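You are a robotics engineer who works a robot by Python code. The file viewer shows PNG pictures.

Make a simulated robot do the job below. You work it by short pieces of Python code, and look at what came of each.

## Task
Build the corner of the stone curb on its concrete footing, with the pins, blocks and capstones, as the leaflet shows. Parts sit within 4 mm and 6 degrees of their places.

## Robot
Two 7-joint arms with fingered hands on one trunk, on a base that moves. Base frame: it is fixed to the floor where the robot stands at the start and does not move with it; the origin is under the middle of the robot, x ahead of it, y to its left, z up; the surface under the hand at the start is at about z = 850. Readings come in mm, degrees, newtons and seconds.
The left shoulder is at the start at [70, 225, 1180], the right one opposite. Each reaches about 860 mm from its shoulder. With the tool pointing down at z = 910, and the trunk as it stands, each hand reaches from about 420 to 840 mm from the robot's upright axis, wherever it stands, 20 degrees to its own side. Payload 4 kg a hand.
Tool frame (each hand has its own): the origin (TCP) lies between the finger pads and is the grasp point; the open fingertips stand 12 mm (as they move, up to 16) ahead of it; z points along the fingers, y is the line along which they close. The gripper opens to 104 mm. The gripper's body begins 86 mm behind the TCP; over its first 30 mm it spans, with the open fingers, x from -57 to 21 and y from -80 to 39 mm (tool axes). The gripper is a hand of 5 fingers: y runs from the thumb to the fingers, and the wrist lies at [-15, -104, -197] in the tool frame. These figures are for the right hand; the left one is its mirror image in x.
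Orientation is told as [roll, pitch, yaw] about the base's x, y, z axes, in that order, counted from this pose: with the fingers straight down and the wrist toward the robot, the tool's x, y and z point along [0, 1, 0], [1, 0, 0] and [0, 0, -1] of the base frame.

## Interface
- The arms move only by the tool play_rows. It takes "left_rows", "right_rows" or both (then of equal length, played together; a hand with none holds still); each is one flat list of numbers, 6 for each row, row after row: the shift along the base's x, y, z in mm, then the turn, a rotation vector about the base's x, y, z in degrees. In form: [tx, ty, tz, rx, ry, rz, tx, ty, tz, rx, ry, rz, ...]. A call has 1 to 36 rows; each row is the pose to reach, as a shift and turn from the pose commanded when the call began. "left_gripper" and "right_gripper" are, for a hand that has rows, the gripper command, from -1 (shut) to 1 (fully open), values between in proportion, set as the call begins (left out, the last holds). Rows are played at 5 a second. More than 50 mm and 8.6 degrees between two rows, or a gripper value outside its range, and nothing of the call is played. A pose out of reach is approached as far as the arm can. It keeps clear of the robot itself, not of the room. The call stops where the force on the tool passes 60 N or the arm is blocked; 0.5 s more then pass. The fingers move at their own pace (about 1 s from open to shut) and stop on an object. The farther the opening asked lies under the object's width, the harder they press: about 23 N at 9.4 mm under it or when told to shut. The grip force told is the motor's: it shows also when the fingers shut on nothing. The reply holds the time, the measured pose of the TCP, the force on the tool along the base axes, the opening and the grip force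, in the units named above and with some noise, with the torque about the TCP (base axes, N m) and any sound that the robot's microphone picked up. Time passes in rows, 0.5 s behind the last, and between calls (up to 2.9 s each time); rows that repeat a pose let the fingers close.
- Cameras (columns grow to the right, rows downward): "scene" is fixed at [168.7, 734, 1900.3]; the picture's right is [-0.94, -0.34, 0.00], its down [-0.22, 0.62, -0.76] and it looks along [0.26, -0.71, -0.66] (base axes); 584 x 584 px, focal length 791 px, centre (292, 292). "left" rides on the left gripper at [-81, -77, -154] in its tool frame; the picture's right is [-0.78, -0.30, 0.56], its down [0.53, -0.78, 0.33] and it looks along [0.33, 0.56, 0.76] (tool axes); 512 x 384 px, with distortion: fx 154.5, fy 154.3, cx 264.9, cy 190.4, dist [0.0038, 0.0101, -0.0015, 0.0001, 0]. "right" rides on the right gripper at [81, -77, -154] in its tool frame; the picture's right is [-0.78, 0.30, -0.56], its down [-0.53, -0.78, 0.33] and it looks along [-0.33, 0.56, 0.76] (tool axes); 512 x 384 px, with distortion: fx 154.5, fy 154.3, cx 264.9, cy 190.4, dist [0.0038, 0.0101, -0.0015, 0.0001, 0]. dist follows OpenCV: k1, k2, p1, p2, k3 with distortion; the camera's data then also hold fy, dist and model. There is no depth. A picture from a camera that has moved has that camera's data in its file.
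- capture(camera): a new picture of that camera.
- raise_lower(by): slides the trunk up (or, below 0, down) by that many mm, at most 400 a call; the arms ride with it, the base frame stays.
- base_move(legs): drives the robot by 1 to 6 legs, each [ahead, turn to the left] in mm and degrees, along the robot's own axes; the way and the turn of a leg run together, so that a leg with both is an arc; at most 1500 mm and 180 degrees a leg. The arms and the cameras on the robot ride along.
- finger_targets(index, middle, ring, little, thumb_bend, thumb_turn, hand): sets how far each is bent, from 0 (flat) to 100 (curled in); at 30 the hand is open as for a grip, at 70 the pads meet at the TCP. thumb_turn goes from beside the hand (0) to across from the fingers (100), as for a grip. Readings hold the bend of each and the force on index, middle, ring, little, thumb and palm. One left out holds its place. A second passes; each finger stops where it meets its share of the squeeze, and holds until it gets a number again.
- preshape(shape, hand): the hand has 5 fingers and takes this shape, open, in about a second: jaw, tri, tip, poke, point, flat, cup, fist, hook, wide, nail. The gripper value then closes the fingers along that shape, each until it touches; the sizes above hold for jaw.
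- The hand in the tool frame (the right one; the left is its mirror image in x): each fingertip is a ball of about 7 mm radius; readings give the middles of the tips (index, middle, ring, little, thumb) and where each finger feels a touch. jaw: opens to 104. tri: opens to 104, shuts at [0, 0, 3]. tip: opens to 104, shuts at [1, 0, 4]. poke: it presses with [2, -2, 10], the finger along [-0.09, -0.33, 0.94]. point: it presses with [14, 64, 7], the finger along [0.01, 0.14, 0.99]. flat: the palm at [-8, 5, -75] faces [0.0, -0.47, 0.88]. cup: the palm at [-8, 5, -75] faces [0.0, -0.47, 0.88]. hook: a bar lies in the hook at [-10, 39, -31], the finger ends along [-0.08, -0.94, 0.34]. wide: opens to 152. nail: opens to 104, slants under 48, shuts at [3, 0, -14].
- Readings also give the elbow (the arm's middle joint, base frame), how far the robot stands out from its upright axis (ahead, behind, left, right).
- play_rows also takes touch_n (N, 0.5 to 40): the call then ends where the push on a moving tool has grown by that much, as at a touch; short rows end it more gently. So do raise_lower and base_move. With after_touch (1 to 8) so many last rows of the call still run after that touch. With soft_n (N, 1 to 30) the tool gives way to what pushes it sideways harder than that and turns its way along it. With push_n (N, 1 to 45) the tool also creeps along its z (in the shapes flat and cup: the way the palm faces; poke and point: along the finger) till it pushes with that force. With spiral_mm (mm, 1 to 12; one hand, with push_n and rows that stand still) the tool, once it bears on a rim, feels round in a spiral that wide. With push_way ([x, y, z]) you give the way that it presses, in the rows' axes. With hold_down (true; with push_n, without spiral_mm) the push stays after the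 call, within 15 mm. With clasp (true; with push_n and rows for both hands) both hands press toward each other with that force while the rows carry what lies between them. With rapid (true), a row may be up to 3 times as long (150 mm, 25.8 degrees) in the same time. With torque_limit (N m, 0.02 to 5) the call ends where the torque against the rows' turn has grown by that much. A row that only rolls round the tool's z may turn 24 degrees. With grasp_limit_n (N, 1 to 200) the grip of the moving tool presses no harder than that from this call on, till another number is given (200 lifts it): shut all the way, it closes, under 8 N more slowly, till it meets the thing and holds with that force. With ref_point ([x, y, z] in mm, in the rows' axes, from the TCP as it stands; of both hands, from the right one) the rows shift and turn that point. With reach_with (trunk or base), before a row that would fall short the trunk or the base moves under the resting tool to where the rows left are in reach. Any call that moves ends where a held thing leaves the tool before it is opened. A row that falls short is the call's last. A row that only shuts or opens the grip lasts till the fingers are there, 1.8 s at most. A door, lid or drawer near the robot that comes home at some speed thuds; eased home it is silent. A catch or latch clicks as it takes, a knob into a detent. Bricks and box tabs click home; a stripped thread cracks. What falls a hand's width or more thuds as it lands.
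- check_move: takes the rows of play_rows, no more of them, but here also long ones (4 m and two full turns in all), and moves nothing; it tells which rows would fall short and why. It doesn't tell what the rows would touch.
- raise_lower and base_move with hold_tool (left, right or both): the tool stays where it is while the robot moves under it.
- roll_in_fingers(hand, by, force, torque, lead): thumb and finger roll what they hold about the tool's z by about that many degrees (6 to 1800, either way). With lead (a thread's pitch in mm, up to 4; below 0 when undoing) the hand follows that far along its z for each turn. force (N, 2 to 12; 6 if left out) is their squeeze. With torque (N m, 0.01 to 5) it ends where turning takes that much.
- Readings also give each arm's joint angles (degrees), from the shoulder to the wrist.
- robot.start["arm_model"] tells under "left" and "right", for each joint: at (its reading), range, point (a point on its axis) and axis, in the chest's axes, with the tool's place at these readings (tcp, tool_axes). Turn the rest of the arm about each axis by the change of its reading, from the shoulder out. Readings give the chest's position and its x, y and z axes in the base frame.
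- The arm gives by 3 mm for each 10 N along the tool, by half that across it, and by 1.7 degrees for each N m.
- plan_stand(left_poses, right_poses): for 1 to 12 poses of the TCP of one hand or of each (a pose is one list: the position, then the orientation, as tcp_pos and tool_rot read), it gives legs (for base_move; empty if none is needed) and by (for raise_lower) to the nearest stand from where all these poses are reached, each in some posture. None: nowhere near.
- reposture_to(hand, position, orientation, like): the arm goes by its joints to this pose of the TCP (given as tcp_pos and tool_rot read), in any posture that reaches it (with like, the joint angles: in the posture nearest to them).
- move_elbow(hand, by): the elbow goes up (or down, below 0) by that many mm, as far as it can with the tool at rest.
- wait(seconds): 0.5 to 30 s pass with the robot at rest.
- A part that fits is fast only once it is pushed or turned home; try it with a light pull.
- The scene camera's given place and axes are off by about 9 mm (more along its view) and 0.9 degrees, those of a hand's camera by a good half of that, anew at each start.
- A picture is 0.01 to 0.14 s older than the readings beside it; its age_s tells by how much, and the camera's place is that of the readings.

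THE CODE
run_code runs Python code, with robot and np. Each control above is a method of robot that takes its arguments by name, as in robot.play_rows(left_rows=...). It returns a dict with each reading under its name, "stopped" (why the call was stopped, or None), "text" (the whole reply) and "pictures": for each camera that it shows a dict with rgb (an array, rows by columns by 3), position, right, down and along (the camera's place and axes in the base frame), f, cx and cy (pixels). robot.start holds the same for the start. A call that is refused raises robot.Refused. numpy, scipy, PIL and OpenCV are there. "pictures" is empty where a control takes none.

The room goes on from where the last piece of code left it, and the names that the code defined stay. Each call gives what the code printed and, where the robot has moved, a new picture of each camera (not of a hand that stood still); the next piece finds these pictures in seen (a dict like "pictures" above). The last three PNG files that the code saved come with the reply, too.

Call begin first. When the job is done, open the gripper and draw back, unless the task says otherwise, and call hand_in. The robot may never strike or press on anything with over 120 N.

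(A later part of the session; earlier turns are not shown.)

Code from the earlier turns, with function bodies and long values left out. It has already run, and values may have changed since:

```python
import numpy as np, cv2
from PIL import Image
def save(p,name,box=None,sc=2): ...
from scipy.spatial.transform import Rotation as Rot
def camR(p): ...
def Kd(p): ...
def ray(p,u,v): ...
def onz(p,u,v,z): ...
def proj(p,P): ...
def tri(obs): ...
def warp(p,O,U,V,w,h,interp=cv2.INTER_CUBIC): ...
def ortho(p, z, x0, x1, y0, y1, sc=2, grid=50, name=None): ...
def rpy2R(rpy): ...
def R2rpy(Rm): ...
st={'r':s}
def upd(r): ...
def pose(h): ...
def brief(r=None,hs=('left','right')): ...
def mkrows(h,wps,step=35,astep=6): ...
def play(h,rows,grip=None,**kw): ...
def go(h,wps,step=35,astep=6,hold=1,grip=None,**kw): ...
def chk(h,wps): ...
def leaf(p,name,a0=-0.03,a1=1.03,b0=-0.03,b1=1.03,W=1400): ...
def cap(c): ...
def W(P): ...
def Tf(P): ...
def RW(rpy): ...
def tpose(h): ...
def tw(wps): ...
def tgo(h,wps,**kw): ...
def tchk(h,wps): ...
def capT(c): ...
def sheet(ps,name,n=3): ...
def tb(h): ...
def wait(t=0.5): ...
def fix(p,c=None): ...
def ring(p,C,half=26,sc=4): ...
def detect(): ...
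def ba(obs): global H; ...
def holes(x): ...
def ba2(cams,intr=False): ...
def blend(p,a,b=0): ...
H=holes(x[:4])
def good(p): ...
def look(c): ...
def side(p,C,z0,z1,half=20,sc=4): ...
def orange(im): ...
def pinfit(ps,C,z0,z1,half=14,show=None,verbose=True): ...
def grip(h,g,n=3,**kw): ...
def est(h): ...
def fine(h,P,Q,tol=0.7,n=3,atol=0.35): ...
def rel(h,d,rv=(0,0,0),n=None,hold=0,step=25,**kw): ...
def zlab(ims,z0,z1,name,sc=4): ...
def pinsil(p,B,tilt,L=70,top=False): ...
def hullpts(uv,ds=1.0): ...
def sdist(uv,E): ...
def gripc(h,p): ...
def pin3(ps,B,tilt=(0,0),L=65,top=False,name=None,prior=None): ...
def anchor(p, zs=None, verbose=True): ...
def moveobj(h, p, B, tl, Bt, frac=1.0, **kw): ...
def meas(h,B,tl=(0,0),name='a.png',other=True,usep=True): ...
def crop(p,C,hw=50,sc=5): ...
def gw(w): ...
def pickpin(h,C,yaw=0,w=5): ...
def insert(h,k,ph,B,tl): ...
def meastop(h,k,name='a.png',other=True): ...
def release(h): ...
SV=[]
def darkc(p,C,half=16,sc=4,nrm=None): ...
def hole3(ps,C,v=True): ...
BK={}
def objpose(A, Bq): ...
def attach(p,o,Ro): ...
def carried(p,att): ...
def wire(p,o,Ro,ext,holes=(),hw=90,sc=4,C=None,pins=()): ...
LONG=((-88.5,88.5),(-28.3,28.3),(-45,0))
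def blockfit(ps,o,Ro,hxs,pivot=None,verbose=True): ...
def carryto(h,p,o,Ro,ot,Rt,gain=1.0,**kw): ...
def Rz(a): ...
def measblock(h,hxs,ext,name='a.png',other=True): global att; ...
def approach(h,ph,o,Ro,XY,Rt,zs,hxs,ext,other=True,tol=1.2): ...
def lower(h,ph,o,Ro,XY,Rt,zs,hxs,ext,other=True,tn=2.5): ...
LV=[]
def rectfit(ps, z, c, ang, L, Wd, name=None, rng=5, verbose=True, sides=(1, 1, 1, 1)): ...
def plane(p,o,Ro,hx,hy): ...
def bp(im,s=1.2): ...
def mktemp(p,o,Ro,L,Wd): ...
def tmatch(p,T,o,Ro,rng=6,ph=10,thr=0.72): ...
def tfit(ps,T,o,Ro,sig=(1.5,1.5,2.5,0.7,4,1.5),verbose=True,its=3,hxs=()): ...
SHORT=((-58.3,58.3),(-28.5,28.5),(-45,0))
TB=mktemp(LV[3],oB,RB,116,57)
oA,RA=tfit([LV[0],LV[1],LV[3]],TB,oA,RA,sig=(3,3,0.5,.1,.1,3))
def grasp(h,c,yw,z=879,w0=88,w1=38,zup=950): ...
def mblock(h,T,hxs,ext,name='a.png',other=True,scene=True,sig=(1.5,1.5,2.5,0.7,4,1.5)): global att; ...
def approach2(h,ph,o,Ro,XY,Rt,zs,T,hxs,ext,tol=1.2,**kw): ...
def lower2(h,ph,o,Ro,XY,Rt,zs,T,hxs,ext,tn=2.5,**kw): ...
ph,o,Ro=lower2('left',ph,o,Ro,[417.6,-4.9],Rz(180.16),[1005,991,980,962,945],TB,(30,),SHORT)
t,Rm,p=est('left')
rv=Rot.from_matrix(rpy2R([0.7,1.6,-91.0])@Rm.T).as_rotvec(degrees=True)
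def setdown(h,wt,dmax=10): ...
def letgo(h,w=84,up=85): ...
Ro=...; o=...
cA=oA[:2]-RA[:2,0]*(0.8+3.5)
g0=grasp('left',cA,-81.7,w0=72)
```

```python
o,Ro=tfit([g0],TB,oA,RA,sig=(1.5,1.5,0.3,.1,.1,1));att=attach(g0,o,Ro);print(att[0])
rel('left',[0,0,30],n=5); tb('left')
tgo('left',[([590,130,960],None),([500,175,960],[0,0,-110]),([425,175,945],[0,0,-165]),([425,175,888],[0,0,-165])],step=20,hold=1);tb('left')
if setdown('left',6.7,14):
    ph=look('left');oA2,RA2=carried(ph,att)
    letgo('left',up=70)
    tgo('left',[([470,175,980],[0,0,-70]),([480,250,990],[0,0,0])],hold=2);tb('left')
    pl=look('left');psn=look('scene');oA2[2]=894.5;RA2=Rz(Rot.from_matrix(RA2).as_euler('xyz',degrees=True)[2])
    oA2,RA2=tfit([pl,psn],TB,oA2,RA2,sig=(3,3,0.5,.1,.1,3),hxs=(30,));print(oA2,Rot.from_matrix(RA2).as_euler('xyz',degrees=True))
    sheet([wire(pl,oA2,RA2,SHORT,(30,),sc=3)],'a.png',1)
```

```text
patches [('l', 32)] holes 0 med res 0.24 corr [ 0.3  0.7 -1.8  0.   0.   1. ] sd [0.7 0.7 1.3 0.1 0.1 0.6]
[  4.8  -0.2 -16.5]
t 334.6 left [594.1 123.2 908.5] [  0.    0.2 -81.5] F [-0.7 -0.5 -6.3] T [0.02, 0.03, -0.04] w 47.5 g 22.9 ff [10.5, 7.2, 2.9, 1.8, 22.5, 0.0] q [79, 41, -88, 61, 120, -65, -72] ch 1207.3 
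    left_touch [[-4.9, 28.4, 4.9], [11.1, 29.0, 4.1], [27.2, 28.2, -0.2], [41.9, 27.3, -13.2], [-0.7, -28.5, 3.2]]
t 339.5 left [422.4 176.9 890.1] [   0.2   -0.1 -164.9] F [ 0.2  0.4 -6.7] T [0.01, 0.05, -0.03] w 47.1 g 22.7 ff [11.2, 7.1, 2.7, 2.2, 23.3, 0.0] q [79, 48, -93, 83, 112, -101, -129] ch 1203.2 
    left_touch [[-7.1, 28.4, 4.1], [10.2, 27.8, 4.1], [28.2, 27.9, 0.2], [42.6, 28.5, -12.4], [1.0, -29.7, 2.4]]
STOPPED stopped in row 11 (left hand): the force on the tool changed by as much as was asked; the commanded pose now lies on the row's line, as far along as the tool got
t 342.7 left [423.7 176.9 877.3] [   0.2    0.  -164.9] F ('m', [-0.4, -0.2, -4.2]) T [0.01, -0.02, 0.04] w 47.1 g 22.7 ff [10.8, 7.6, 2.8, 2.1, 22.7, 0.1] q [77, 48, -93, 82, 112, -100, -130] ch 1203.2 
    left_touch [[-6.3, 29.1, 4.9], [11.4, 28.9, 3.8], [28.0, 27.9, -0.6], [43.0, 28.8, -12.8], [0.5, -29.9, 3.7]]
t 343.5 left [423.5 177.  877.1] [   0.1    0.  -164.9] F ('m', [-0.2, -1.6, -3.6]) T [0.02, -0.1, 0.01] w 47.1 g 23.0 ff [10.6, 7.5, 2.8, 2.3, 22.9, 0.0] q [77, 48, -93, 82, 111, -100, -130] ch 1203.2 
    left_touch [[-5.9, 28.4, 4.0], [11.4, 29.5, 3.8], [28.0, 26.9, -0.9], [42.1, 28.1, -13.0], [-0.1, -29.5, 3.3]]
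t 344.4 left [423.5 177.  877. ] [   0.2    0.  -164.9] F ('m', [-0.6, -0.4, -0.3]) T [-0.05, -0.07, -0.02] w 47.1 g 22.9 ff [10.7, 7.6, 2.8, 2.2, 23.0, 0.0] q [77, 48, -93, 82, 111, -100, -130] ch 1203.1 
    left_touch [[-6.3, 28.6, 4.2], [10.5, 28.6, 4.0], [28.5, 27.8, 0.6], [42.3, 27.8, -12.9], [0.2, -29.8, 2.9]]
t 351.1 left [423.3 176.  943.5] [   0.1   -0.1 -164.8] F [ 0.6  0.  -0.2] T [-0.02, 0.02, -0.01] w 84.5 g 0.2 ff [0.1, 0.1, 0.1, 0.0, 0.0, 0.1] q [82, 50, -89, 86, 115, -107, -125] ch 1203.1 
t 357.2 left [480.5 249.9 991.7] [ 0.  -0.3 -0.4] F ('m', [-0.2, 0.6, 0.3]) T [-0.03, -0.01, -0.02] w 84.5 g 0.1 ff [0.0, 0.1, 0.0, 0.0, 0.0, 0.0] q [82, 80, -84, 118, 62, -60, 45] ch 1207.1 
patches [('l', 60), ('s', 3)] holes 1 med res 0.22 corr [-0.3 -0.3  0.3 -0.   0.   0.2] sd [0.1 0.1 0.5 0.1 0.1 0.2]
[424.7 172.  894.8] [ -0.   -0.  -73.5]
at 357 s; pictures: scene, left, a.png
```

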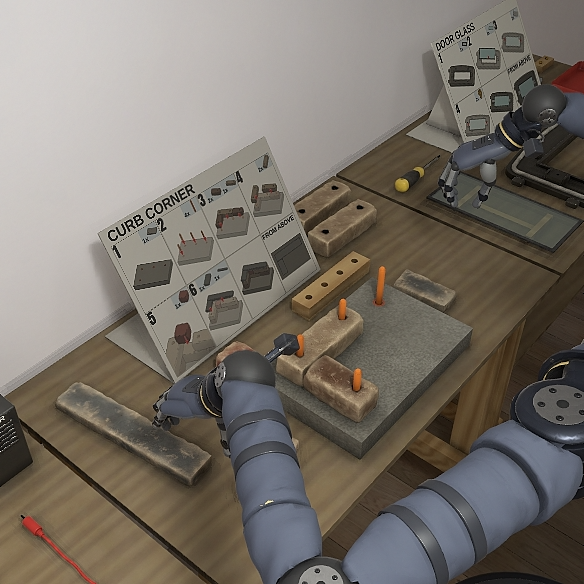

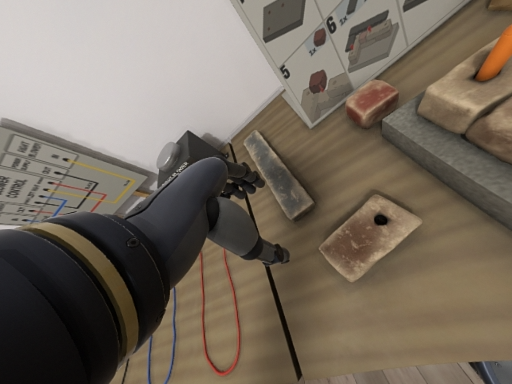

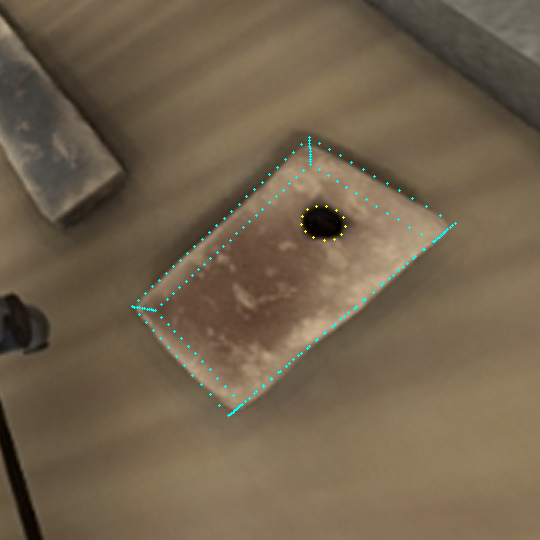

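```python
tgo('right',[([560,-330,1040],[0,0,0])],hold=2);pa=look('right')
tgo('right',[([586,-431,1035],[0,0,72])],hold=2);pb=look('right')
P2,tl=pin3([pa,pb,look('scene')],H[2]+[0,0,86],[0,0],top=True,L=75)
c=oA2[:2]+RA2[:2,0]*2.7;yw=Rot.from_matrix(RA2).as_euler('xyz',degrees=True)[2]+90
g0=grasp('left',c,yw,w0=84)
o,Ro=tfit([g0],TB,oA2,RA2,sig=(1.5,1.5,0.3,.1,.1,1),hxs=(30,));att=attach(g0,o,Ro);print(att[0])
rel('left',[0,0,20],n=4); tb('left')
tgo('left',[([430,170,960],None),([480,140,1045],[0,0,0]),([509,-217,1045],[0,0,0])],step=25,hold=1);tb('left')
ph,o,Ro=mblock('left',TB,(30,),SHORT)
```

```text
pin end [508.4, -244.4, 981.3] tilt [1.1, -2.5] n [32, 57, 67] rms px 0.24
t 367.4 left [423.3 170.8 878.5] [ 0.  0. 17.] F [ 0.  -0.9  1.4] T [-0.0, -0.02, 0.0] w 84.5 g 0.2 ff [0.0, 0.0, 0.0, 0.1, 0.0, 0.0] q [67, 68, -93, 129, 30, -74, 91] ch 1207.7 
fine left 1 err [-0.1, 0.1, 0.1] [0.0, 0.0, 0.1]
t 370.4 left [425.5 169.9 878.8] [-0.2  0.1 16.3] F ('m', [0.3, 0.5, 0.2]) T [-0.04, 0.05, -0.14] w 48.9 g 23.4 ff [11.2, 6.4, 2.5, 2.4, 22.4, 0.0] q [68, 68, -93, 129, 30, -74, 90] ch 1207.7 
    left_touch [[-6.7, 28.0, 4.7], [10.5, 27.8, 4.0], [26.9, 27.7, 0.1], [42.7, 26.7, -13.6], [-1.0, -29.7, 3.0]]
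patches [('l', 28)] holes 1 med res 0.24 corr [-1.9 -0.8 -0.   0.   0.   0.4] sd [0.3 0.2 0.3 0.1 0.1 0.6]
[  2.8  -1.9 -16.6]
t 371.7 left [427.3 170.7 900.2] [ 0.1  0.3 16.2] F [-0.1  0.6 -6.1] T [0.0, 0.0, 0.03] w 47.8 g 23.0 ff [11.6, 6.3, 2.6, 2.0, 22.3, 0.0] q [70, 69, -91, 130, 34, -76, 88] ch 1207.6 
    left_touch [[-6.1, 28.2, 4.4], [11.2, 27.1, 4.0], [28.1, 26.8, -0.5], [41.3, 26.5, -13.3], [-0.7, -30.3, 3.2]]
t 377.0 left [ 510.  -218.9 1044. ] [-0.1  0.2  0.3] F [ 0.9 -0.3 -6.5] T [-0.04, -0.0, 0.01] w 46.8 g 23.0 ff [11.6, 6.3, 2.7, 2.4, 22.9, 0.0] q [89, 1, -82, 88, 52, -94, 83] ch 1205.4 
    left_touch [[-6.5, 28.1, 3.0], [10.1, 28.0, 4.1], [27.8, 26.9, -0.3], [43.4, 25.7, -12.2], [-0.8, -30.7, 3.1]]
patches [('l', 22), ('r', 47), ('s', 1)] holes 2 med res 0.36 corr [-0.   0.3 -1.3  0.5 -1.4  0.8] sd [0.2 0.2 0.1 0.2 0.6 0.4]
  o [ 508.  -215.8 1059.6] bottom holes [[509.9, -245.3, 1014.3]] eul [  1.3   0.6 -88.2]
at 377 s; pictures: scene, right, left, a.png
```

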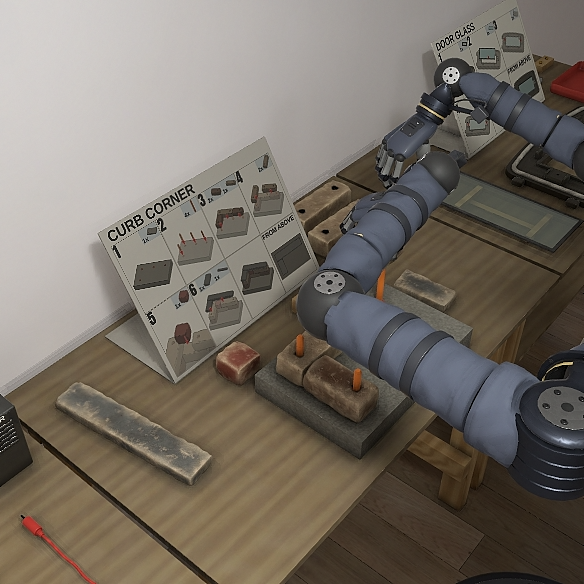

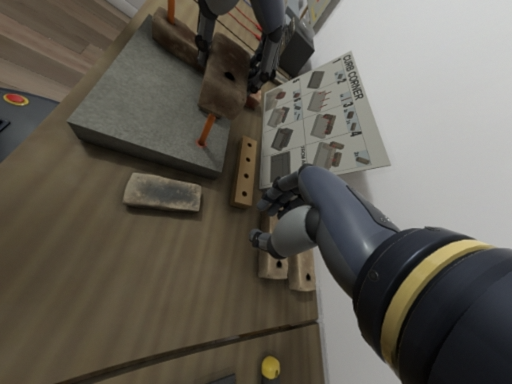

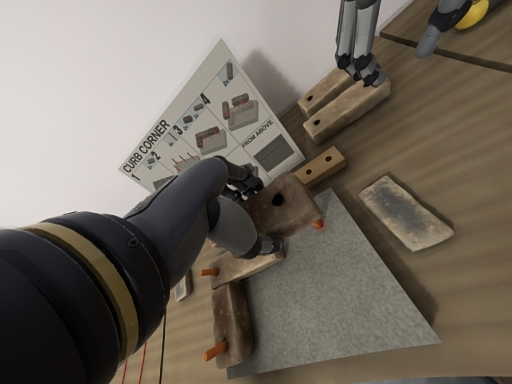

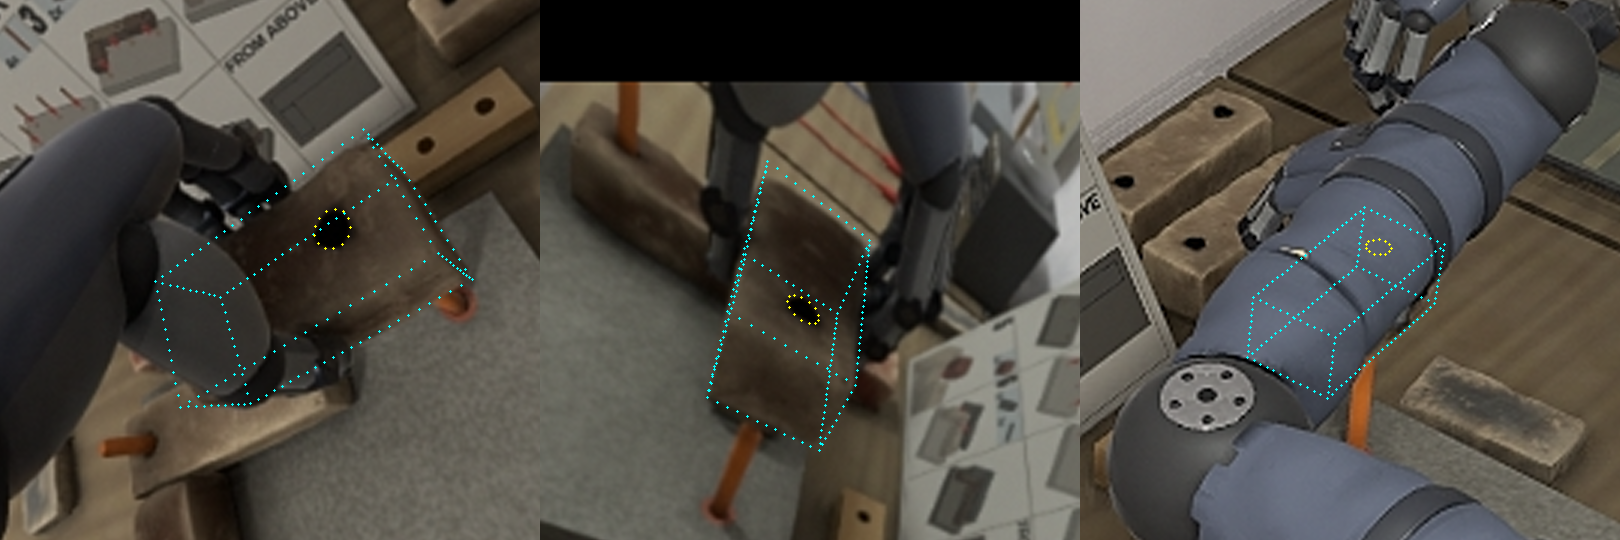

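```python
ph,o,Ro,e=approach2('left',ph,o,Ro,[508.8,-214.3],Rz(-89.84),[1042,1034,1029.5],TB,(30,),SHORT,scene=False)
if e<1.5:
    rel('left',[0,0,-10],n=6,touch_n=1.8); tb('left')
    ph,o,Ro=mblock('left',TB,(30,),SHORT,scene=False)
```

```text
patches [('l', 26), ('r', 44)] holes 2 med res 0.2 corr [-0.6  0.2 -0.4 -0.2 -0.1  0.7] sd [0.1 0.2 0.1 0.2 0.5 0.3]
  o [ 508.4 -215.6 1041.8] bottom holes [[508.9, -246.1, 997.0]] eul [  0.3  -0.5 -89.4]
patches [('l', 25), ('r', 49)] holes 2 med res 0.41 corr [ 0.9 -0.1 -0.5 -0.1 -0.  -0.6] sd [0.2 0.2 0.2 0.2 0.5 0.3]
  o [ 507.8 -212.9 1033.4] bottom holes [[507.7, -242.6, 988.2]] eul [  0.2   0.4 -90.4]
patches [('l', 25), ('r', 47)] holes 2 med res 0.34 corr [ 0.1  0.7 -0.9  0.3  0.   0.6] sd [0.2 0.2 0.2 0.2 0.5 0.3]
  o [ 508.7 -213.5 1029.8] bottom holes [[508.8, -243.3, 984.7]] eul [ -0.3   0.2 -89.5]
err 1.0
t 381.2 left [ 510.7 -215.8 1002.9] [-0.5  1.9 -1.5] F [ 0.1  1.3 -6.4] T [-0.05, 0.02, -0.02] w 46.8 g 22.7 ff [11.7, 6.3, 2.9, 1.9, 22.7, 0.1] q [88, 2, -87, 88, 53, -88, 84] ch 1202.4 
    left_touch [[-6.2, 27.8, 4.1], [11.0, 27.9, 3.8], [27.9, 27.3, 0.2], [41.8, 25.5, -12.8], [-1.2, -31.3, 3.5]]
patches [('l', 26), ('r', 53)] holes 2 med res 0.38 corr [-0.7 -0.8  1.9 -0.2 -0.1 -0.1] sd [0.2 0.2 0.2 0.2 0.5 0.3]
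  o [ 509.5 -213.5 1019.2] bottom holes [[509.7, -243.4, 974.2]] eul [ -0.2   0.1 -89.5]
at 381 s; pictures: scene, left, a.png
```

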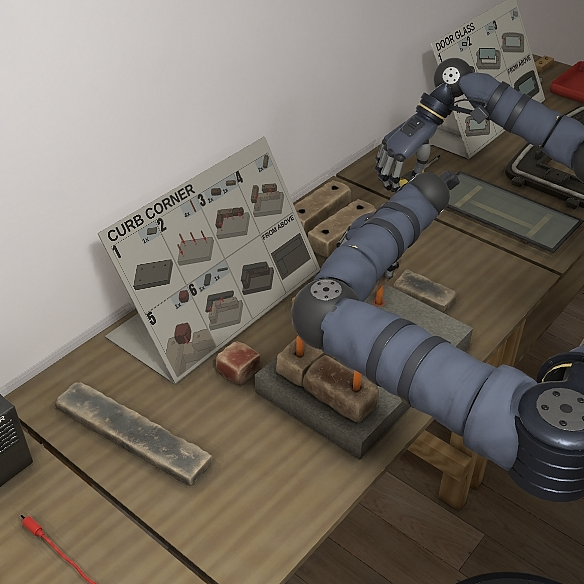

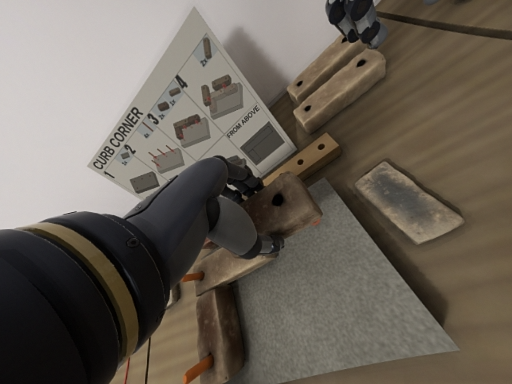

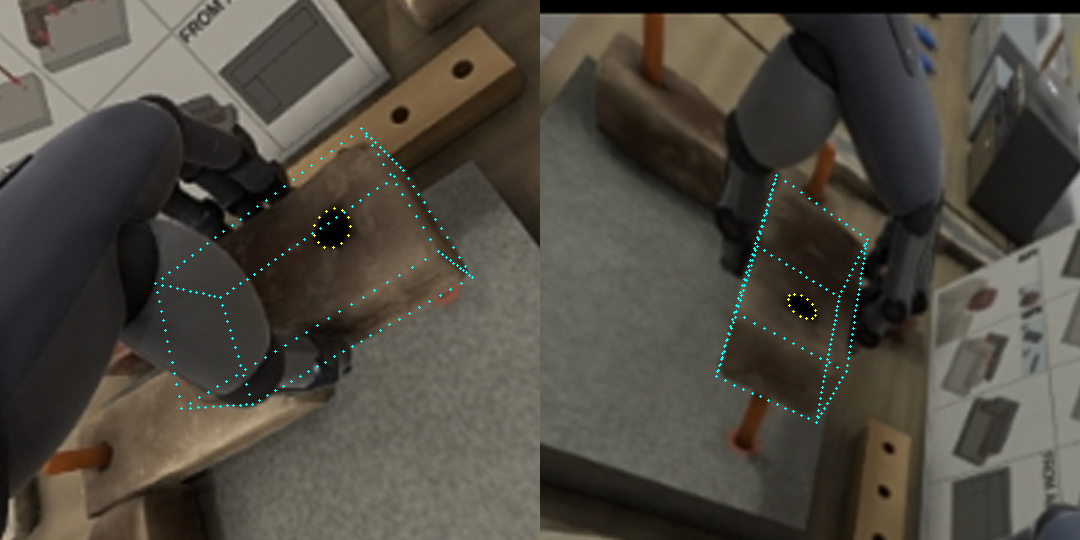

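```python
def lower3(h,XY,Rt,zs,tn=2.5):
    for z in zs:
        ph=look(h);o,Ro=carried(ph,att)
        r=carryto(h,ph,o,Ro,[XY[0],XY[1],z],Rt,gain=1.0,step=4,touch_n=tn); tb(h)
        if r['stopped']: print('halt');return False
    print('at',carried(look(h),att)[0]);return True
ph,o,Ro=lower2('left',ph,o,Ro,[508.9,-215.3],Rz(-89.84),[1005,994,990.5],TB,(30,),SHORT,scene=False)
ok=lower3('left',[508.9,-215.2],Rz(-89.84),[980,962,946])
if ok and setdown('left',6.7):
    letgo('left')
    tgo('left',[([520,-60,1050],[0,0,0]),([560,60,1040],[0,0,-30])],hold=2)
    tgo('right',[([540,-330,1040],[0,0,0])],hold=2)
    pr=look('right');pl=look('left');psn=look('scene')
    ims=[ortho(p,940,460,560,-300,60,sc=3,grid=20) for p in(pl,pr,psn)];Image.fromarray(np.vstack(ims)).save('b.png')
    for k in range(4): Tp,tl=pin3([pr,pl,psn],H[k]+[0,0,86],[0,0],top=True,L=35)
    o,Ro=tfit([pl,pr,psn],TB,[508.9,-214.4,939.5],Rz(-89.84),sig=(3,3,1,.1,.1,3));print(o,Rot.from_matrix(Ro).as_euler('xyz',degrees=True))
```

```text
t 382.5 left [ 509.6 -218.1  989.5] [-0.4  2.1 -1.5] F [ 0.1 -0.1 -7.1] T [-0.01, -0.0, -0.01] w 46.9 g 21.9 ff [12.2, 6.2, 2.0, 1.8, 22.0, 0.0] q [87, 2, -88, 88, 52, -88, 85] ch 1202.4 
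    left_touch [[-6.0, 27.9, 4.2], [10.7, 27.9, 3.4], [27.5, 27.6, 0.1], [41.3, 26.3, -12.3], [0.4, -30.3, 2.7]]
patches [('l', 25), ('r', 51)] holes 2 med res 0.23 corr [ 0.5 -0.1 -0.9 -0.  -0.1  0.2] sd [0.1 0.2 0.2 0.2 0.5 0.3]
  o [ 507.9 -214.2 1004.1] bottom holes [[508.0, -244.1, 959.0]] eul [ -0.3   0.2 -89.3]
t 383.5 left [ 510.9 -219.2  981.3] [-1.   1.7 -2. ] F [-0.4  0.1 -7. ] T [-0.02, 0.02, -0.02] w 46.9 g 21.8 ff [12.1, 6.3, 2.0, 1.8, 22.1, 0.0] q [86, 2, -89, 88, 50, -86, 85] ch 1202.3 
    left_touch [[-5.7, 28.4, 4.6], [11.1, 28.2, 3.8], [28.5, 27.6, 0.3], [41.9, 26.0, -11.8], [0.5, -30.1, 3.0]]
patches [('l', 24), ('r', 51)] holes 2 med res 0.2 corr [-0.   0.4  0.1 -0.2  0.1  0.1] sd [0.2 0.2 0.2 0.2 0.5 0.3]
  o [ 509.4 -216.1  995.6] bottom holes [[509.5, -246.6, 950.9]] eul [ -0.   -0.6 -89.7]
t 384.4 left [ 508.9 -219.7  975.7] [ 0.   1.4 -2.5] F [ 1.   0.2 -7.3] T [0.03, 0.0, -0.02] w 46.9 g 21.6 ff [12.1, 6.1, 2.0, 1.8, 22.1, 0.0] q [85, 2, -89, 88, 50, -86, 85] ch 1202.4 
    left_touch [[-6.2, 29.0, 4.3], [10.7, 28.7, 4.3], [27.7, 27.1, 0.5], [42.0, 26.2, -11.8], [-0.3, -29.8, 3.1]]
patches [('l', 25), ('r', 53)] holes 2 med res 0.3 corr [ 0.4  0.3 -1.4  0.1  0.1  0. ] sd [0.2 0.3 0.2 0.3 0.5 0.3]
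  o [ 508.5 -215.8  989.5] bottom holes [[508.6, -245.4, 944.2]] eul [  0.2   0.5 -90.2]
t 385.5 left [ 510.2 -218.4  966.5] [-0.5  1.9 -1.9] F [-0.   0.4 -5.6] T [-0.02, -0.02, 0.0] w 46.9 g 22.0 ff [12.1, 6.2, 2.0, 1.8, 22.2, 0.0] q [84, 2, -90, 87, 49, -86, 85] ch 1202.3 
    left_touch [[-6.5, 28.3, 3.5], [11.4, 28.0, 3.6], [27.7, 26.8, -0.7], [42.3, 25.9, -12.1], [0.3, -29.5, 2.4]]
t 386.9 left [ 510.2 -218.9  946.8] [-0.5  1.4 -2.2] F [ 0.7  0.1 -7.2] T [-0.02, -0.01, 0.0] w 47.0 g 22.6 ff [12.1, 5.9, 2.1, 1.9, 21.8, 0.0] q [83, 2, -92, 87, 47, -84, 86] ch 1202.3 
    left_touch [[-5.8, 27.7, 3.4], [10.8, 27.6, 4.0], [27.8, 26.4, 0.0], [41.9, 25.6, -11.8], [-0.1, -29.7, 3.1]]
t 388.2 left [ 509.3 -220.5  935. ] [-0.5  1.4 -2.2] F [ 0.6 -0.7 -6.9] T [0.0, 0.0, -0.01] w 47.0 g 22.3 ff [12.1, 5.8, 2.1, 1.7, 21.7, 0.0] q [82, 2, -92, 87, 46, -83, 87] ch 1202.3 
    left_touch [[-6.8, 27.6, 3.9], [10.5, 28.2, 3.7], [28.5, 26.8, -0.1], [41.3, 26.1, -12.0], [-0.1, -29.3, 3.2]]
at [ 508.1 -215.9  947.7]
t 390.8 left [ 511.2 -218.7  923.9] [-0.3  1.2 -2.2] F ('m', [1.1, 0.3, -3.8]) T [-0.0, -0.14, 0.01] w 47.0 g 22.2 ff [12.4, 6.1, 2.1, 2.2, 21.7, 0.1] q [81, 2, -93, 86, 45, -83, 87] ch 1202.4 
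    left_touch [[-5.7, 28.3, 4.0], [12.0, 28.0, 3.7], [28.1, 27.0, 0.0], [41.8, 25.7, -11.3], [0.4, -30.5, 3.1]]
t 391.7 left [ 511.  -218.7  923.5] [-0.3  1.1 -2.2] F ('m', [0.3, -1.4, -1.1]) T [0.02, -0.21, 0.01] w 47.0 g 21.9 ff [12.2, 6.3, 2.2, 2.1, 21.9, 0.1] q [81, 2, -93, 86, 45, -83, 87] ch 1202.3 
    left_touch [[-5.7, 27.9, 3.6], [11.0, 28.2, 4.2], [28.2, 26.8, -0.3], [42.5, 26.6, -12.4], [0.1, -30.5, 2.8]]
t 399.6 left [ 510.3 -219.3 1009. ] [-0.6  1.3 -2.2] F [-0.3  0.8 -0.4] T [0.04, -0.01, -0.03] w 86.8 g 0.0 ff [0.0, 0.1, 0.0, 0.0, 0.0, 0.0] q [88, 2, -86, 88, 52, -89, 83] ch 1201.9 
pin end [509.2, -5.8, 979.8] tilt [3.4, -2.6] n [0, 30, 37] rms px 0.25
pin end [509.1, -124.2, 980.9] tilt [-0.5, -1.4] n [60, 45, 35] rms px 0.23
pin end [509.0, -243.8, 981.3] tilt [-1.0, 2.0] n [23, 75, 34] rms px 0.24
pin end [387.9, -4.7, 980.0] tilt [0.1, 0.1] n [0, 48, 37] rms px 0.02
patches [('l', 36), ('r', 40), ('s', 38)] holes 0 med res 0.34 corr [-0.3 -0.8  0.2  0.  -0.  -0.8] sd [0.1 0.1 0.2 0.1 0.1 0.3]
[ 508.6 -215.2  939.7] [  0.    0.  -90.7]
at 405 s; pictures: scene, right, left, a.png, b.png
```

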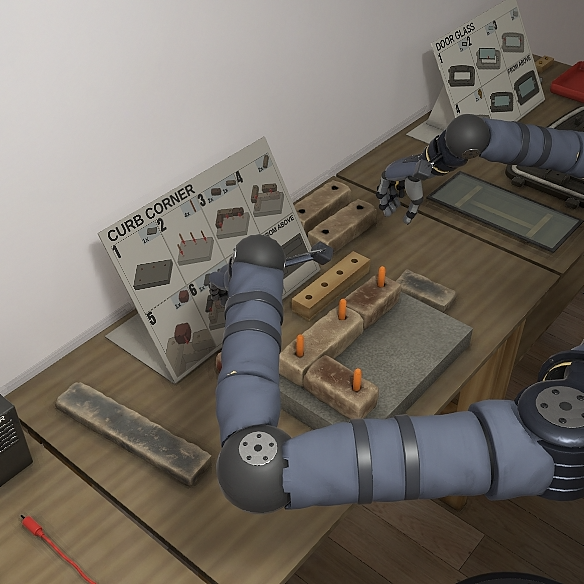

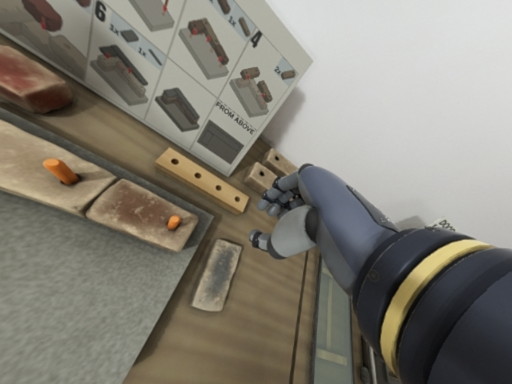

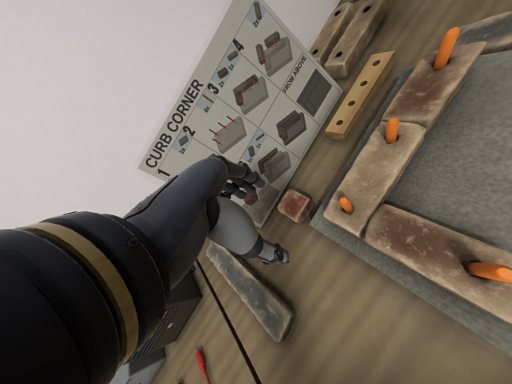

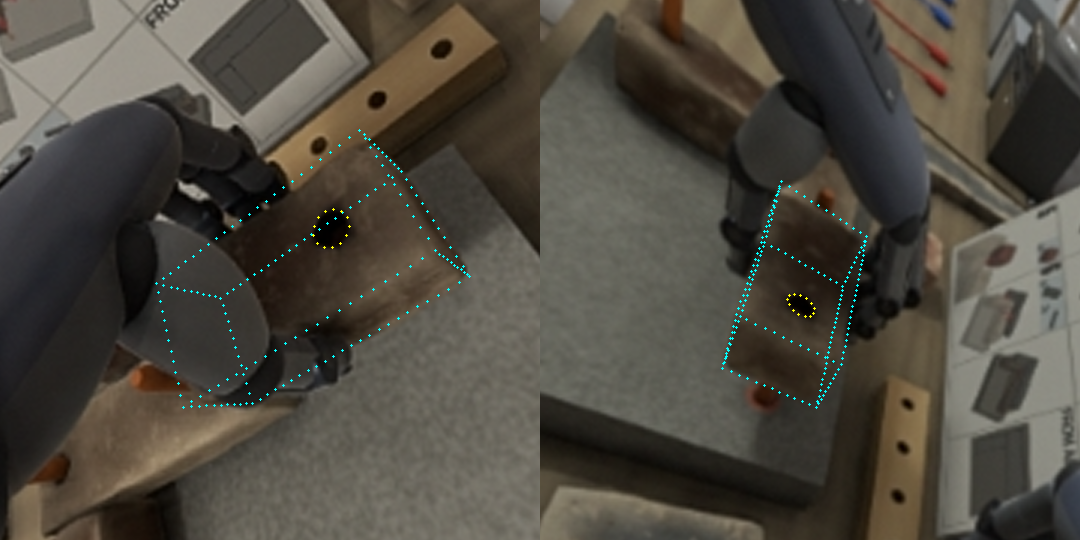

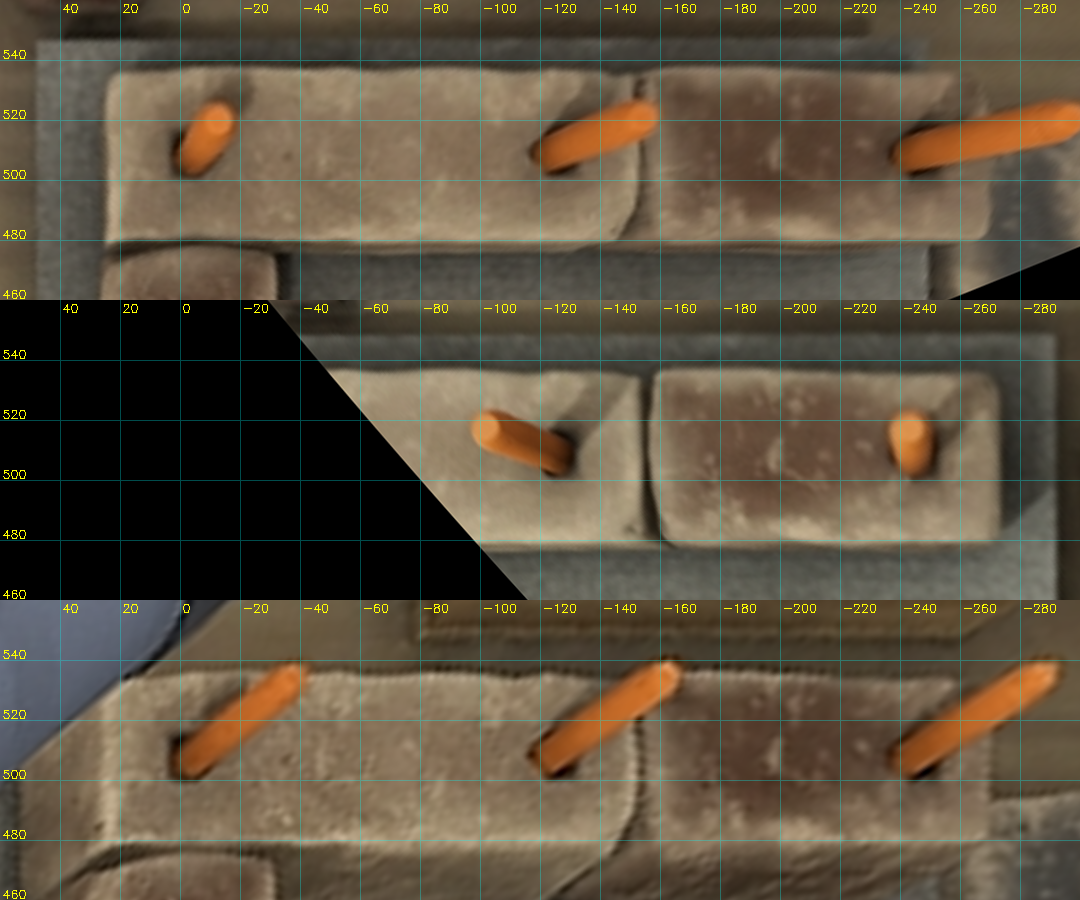

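```python
psn=look('scene')
print('leg foot',onz(psn,447,497,0),onz(psn,455,507,0),onz(psn,467,497,0))
print('table edge',onz(psn,300,556,850),onz(psn,500,345,850))
ortho(LV[4],0,-400,700,-700,600,sc=0.7,grid=100,name='a.png');save(psn,'b.png',(330,300,584,584),3)
cD=(BK['D'][0]+BK['D'][1])/2;cE=(BK['E'][0]+BK['E'][1])/2
tchk('right',[([726,-415,950],[0,0,-0.7]),([726,-415,880],[0,0,-0.7])])
tchk('right',[([816,-441,950],[0,0,1.3]),([816,-441,880],[0,0,1.3])])
print(robot.plan_stand(right_poses=[list(map(float,np.r_[W(P),R2rpy(RW(Q))])) for P,Q in[([816,-441,950],[0,0,1.3]),([816,-441,880],[0,0,1.3]),([448,-4,1040],[0,0,90]),([448,-4,970],[0,0,90])]])['text'])
```

```text
leg foot [ 410.7 -564.8    0. ] [ 376.1 -550.9    0. ] [ 367.5 -601.6    0. ]
table edge [296.6 246.8 850. ] [ 289.4 -337.8  850. ]
every row is in reach
right fingertips at the last pose, as now bent (base frame): [[560.0, -641.0, 874.0], [555.0, -657.0, 874.0], [550.0, -672.0, 877.0], [546.0, -687.0, 890.0], [521.0, -632.0, 875.0]]
right hand would fall short: row 3, 4 (row 3: the arm is stretched; short by 51.0 mm and 0.0 degrees; no clear posture reaches the last pose from here; it does with the base 100.0 mm ahead and 0.0 to the left and the trunk moved by -150.0; with reach_with the robot looks for a place from which the rows are in reach)
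right fingertips at the last pose, as now bent (base frame): [[636.0, -695.0, 874.0], [632.0, -711.0, 874.0], [627.0, -727.0, 877.0], [624.0, -742.0, 890.0], [596.0, -688.0, 875.0]]
legs: [[225.0, 0.0]]
by: 0.0
at 405 s; pictures: scene, a.png, b.png
```

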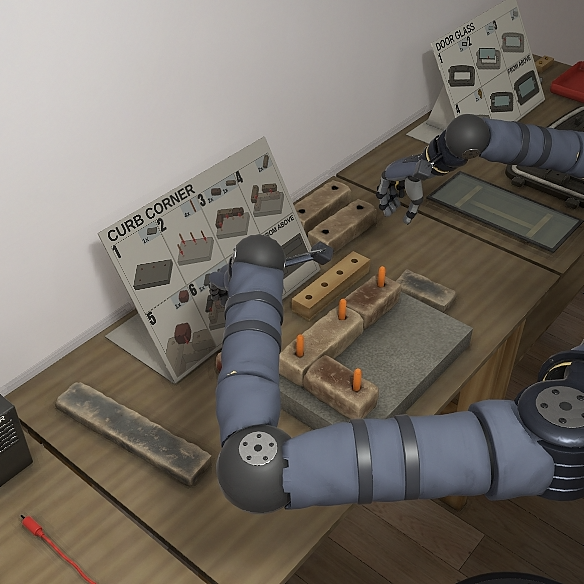

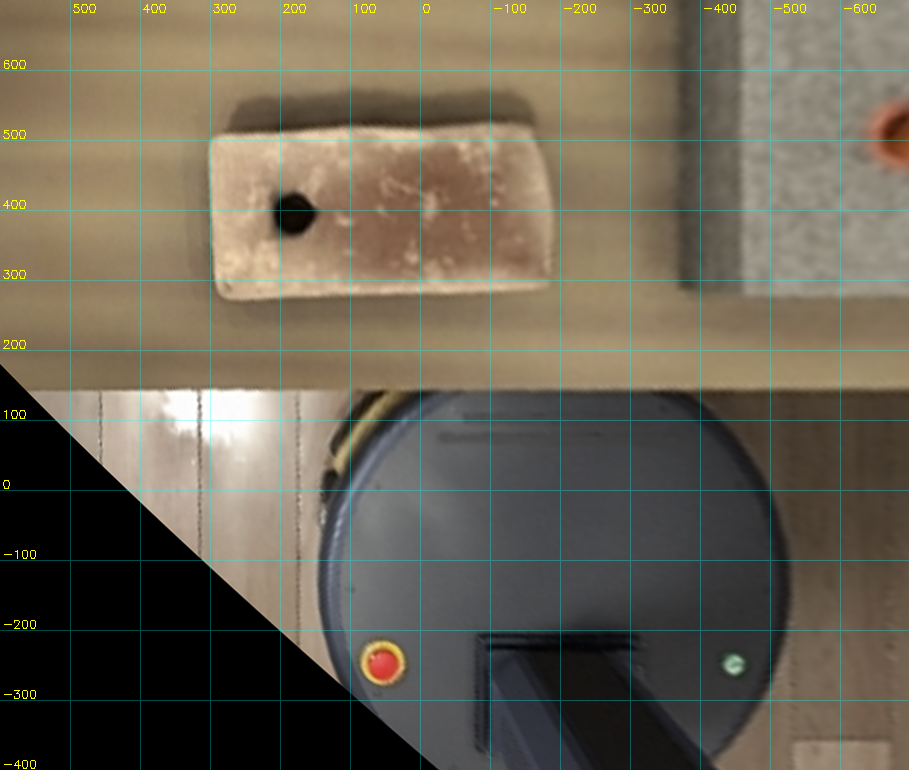

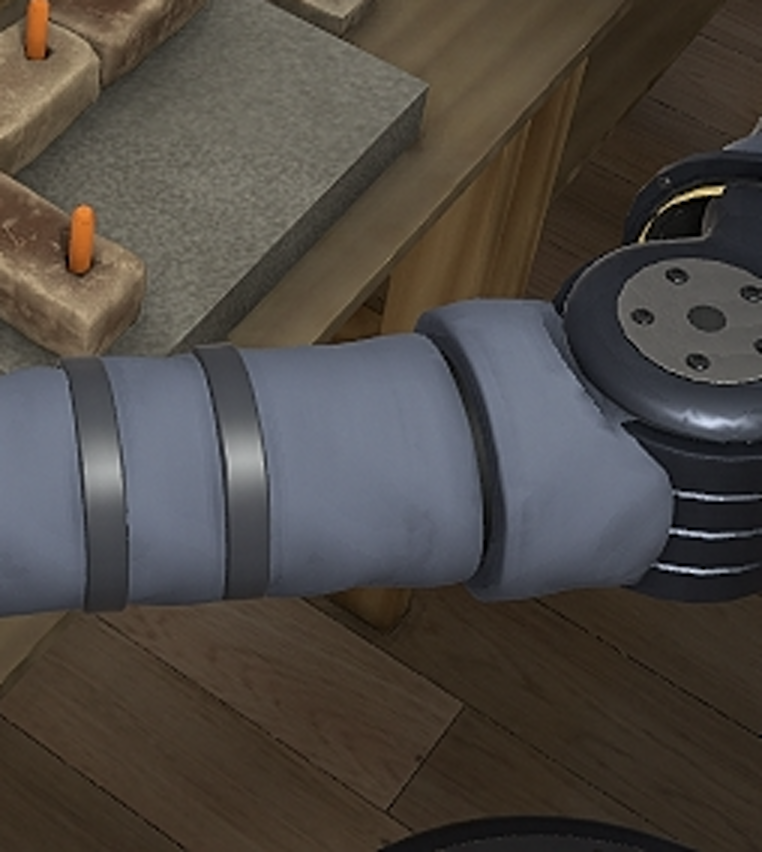

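```python
tgo('left',[([585,30,1035],[0,0,-76])],grip=gw(25))
tgo('right',[([640,-440,1020],[0,0,0]),([770,-500,1000],[0,0,0])],grip=gw(68),hold=2);pa=look('right');tb('right')
tgo('right',[([726,-440,980],[0,0,0])],hold=2);pb=look('right')
for nme in 'DE':
    BK[nme]=tuple(hole3([pa,pb]+SV[:3],X) for X in BK[nme]);print(nme,(BK[nme][0]+BK[nme][1])/2)
oD,RD=objpose(*BK['D']);oD[2]=894.5;TD=mktemp(pa,oD,RD,177,57)
oE,RE=objpose(*BK['E']);oE[2]=894.5;TE=mktemp(pa,oE,RE,177,57)
Image.fromarray(np.vstack([TD['im'],TE['im']]).astype(np.uint8)).resize((820,700)).save('a.png')
yw=Rot.from_matrix(RD).as_euler('xyz',degrees=True)[2]-90
g0=grasp('right',oD[:2]+[-1.7,3.5],yw,z=880.5,w0=68)
```

```text
t 409.7 right [ 754.6 -497.9  999.9] [-0.2  0.3  0.2] F [-0.9  0.1  0.8] T [0.0, 0.0, -0.02] w 67.6 g 0.2 ff [0.0, 0.0, 0.0, 0.1, 0.0, 0.0] q [87, 21, -59, 12, 68, -57, -14] ch 1197.8 
    right hand out of reach, approached as far as the arm can row 10 (row 10: the arm is stretched; short by 15.0 mm and 0.0 degrees)
[ 727.9 -357.9  894.7] 5 maxerr 0.8
[ 725.9 -479.   895.1] 5 maxerr 0.5
D [ 726.9 -418.4  894.9]
[ 814.2 -383.8  895.2] 5 maxerr 0.6
[ 816.4 -505.   895.4] 5 maxerr 0.3
E [ 815.3 -444.4  895.3]
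t 415.8 right [ 724.4 -410.7  878.8] [ 0.1 -0.4 -0.6] F [-2.4 -0.   1.9] T [-0.05, -0.18, 0.0] w 67.1 g 0.1 ff [0.1, 2.9, 0.1, 0.0, 0.0, 0.1] q [69, 30, -65, 46, 56, -51, 18] ch 1198.6 
    right_touch [None, [-10.7, 60.9, -17.0], None, None, None]
fine right 1 err [0.2, -1.2, 0.4] [-0.0, -0.4, 0.1]
t 418.8 right [ 726.2 -416.1  880.6] [ 0.1  0.5 -0.9] F ('m', [2.0, -0.5, 0.0]) T [0.03, 0.05, 0.1] w 49.0 g 23.0 ff [12.1, 7.2, 2.8, 2.7, 22.4, 0.1] q [69, 29, -65, 45, 57, -52, 17] ch 1198.0 
    right_touch [[6.3, 28.5, 3.3], [-10.8, 29.2, 3.9], [-27.8, 29.6, 0.1], [-42.9, 29.8, -12.6], [-0.4, -29.4, 3.3]]
at 419 s; pictures: scene, right, left, a.png
```

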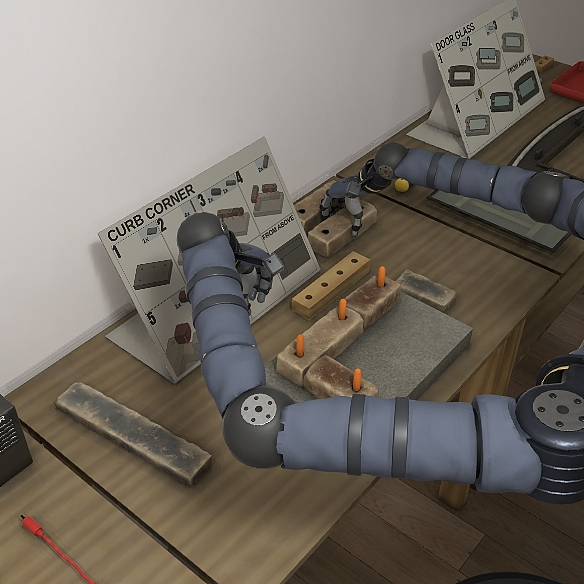

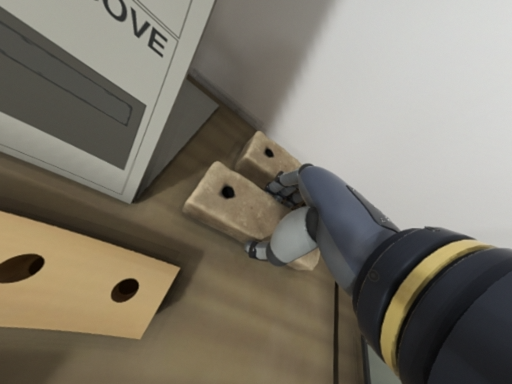

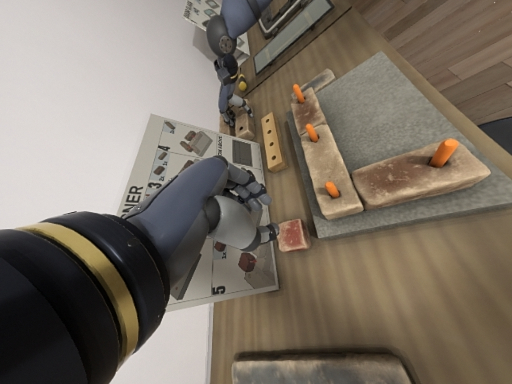

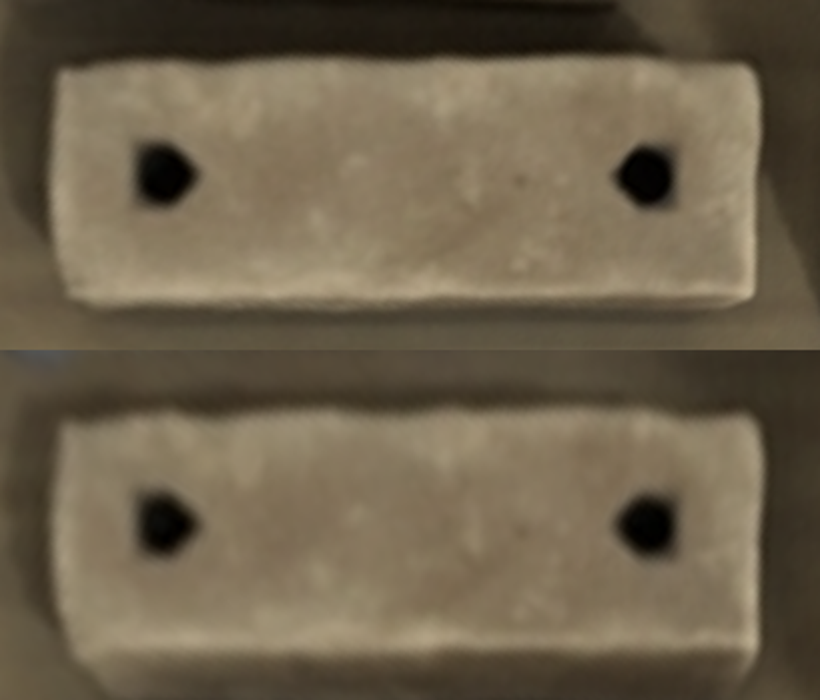

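```python
o,Ro=tfit([g0],TD,oD,RD,sig=(1.5,1.5,0.3,.1,.1,1),hxs=(60.5,));att=attach(g0,o,Ro);print(att[0])
rel('right',[-2,0,20],n=4,hold=1); tb('right')
tgo('right',[([720,-416,960],None),([640,-400,1040],None),([508.9,-181,1040],[0,0,0])],step=25,hold=1);tb('right')
LH=(60.5,-60.5)
ph,o,Ro=mblock('right',TD,LH,LONG)
```

```text
patches [('r', 46)] holes 1 med res 0.21 corr [-0.1  0.3  0.2  0.  -0.  -0.3] sd [0.3 0.2 0.4 0.1 0.1 0.3]
[ -2.8   0.3 -14.1]
t 420.7 right [ 722.4 -415.   901.8] [ 0.3  0.6 -1.1] F [  0.4   0.3 -10.5] T [0.07, -0.01, -0.02] w 47.1 g 22.3 ff [11.4, 6.2, 3.1, 2.1, 23.0, 0.0] q [70, 31, -64, 50, 56, -55, 19] ch 1197.8 
    right_touch [[5.5, 28.4, 3.8], [-11.4, 28.0, 3.7], [-27.1, 28.0, 1.0], [-41.9, 26.7, -13.1], [1.2, -30.8, 2.6]]
t 425.8 right [ 509.8 -181.3 1037.7] [-0.3 -0.4  0.2] F [ -1.3  -0.2 -10.3] T [0.06, -0.03, 0.03] w 47.1 g 21.7 ff [11.2, 6.3, 3.1, 1.2, 21.9, 0.0] q [77, 30, -69, 112, 48, -98, 70] ch 1200.4 
    right_touch [[5.3, 29.3, 3.6], [-11.3, 27.3, 4.3], [-27.1, 27.9, 0.2], [-43.1, 27.2, -11.6], [0.3, -30.3, 2.9]]
patches [('r', 44), ('l', 62), ('s', 42)] holes 4 med res 0.43 corr [-1.4 -0.1 -0.5  0.2 -1.1 -1.2] sd [0.1 0.2 0.1 0.1 0.5 0.1]
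  o [ 509.7 -183.7 1051.5] bottom holes [[512.7, -123.4, 1006.4], [510.0, -244.4, 1006.8]] eul [-2.   0.2 88.7]
at 426 s; pictures: scene, right, a.png
```

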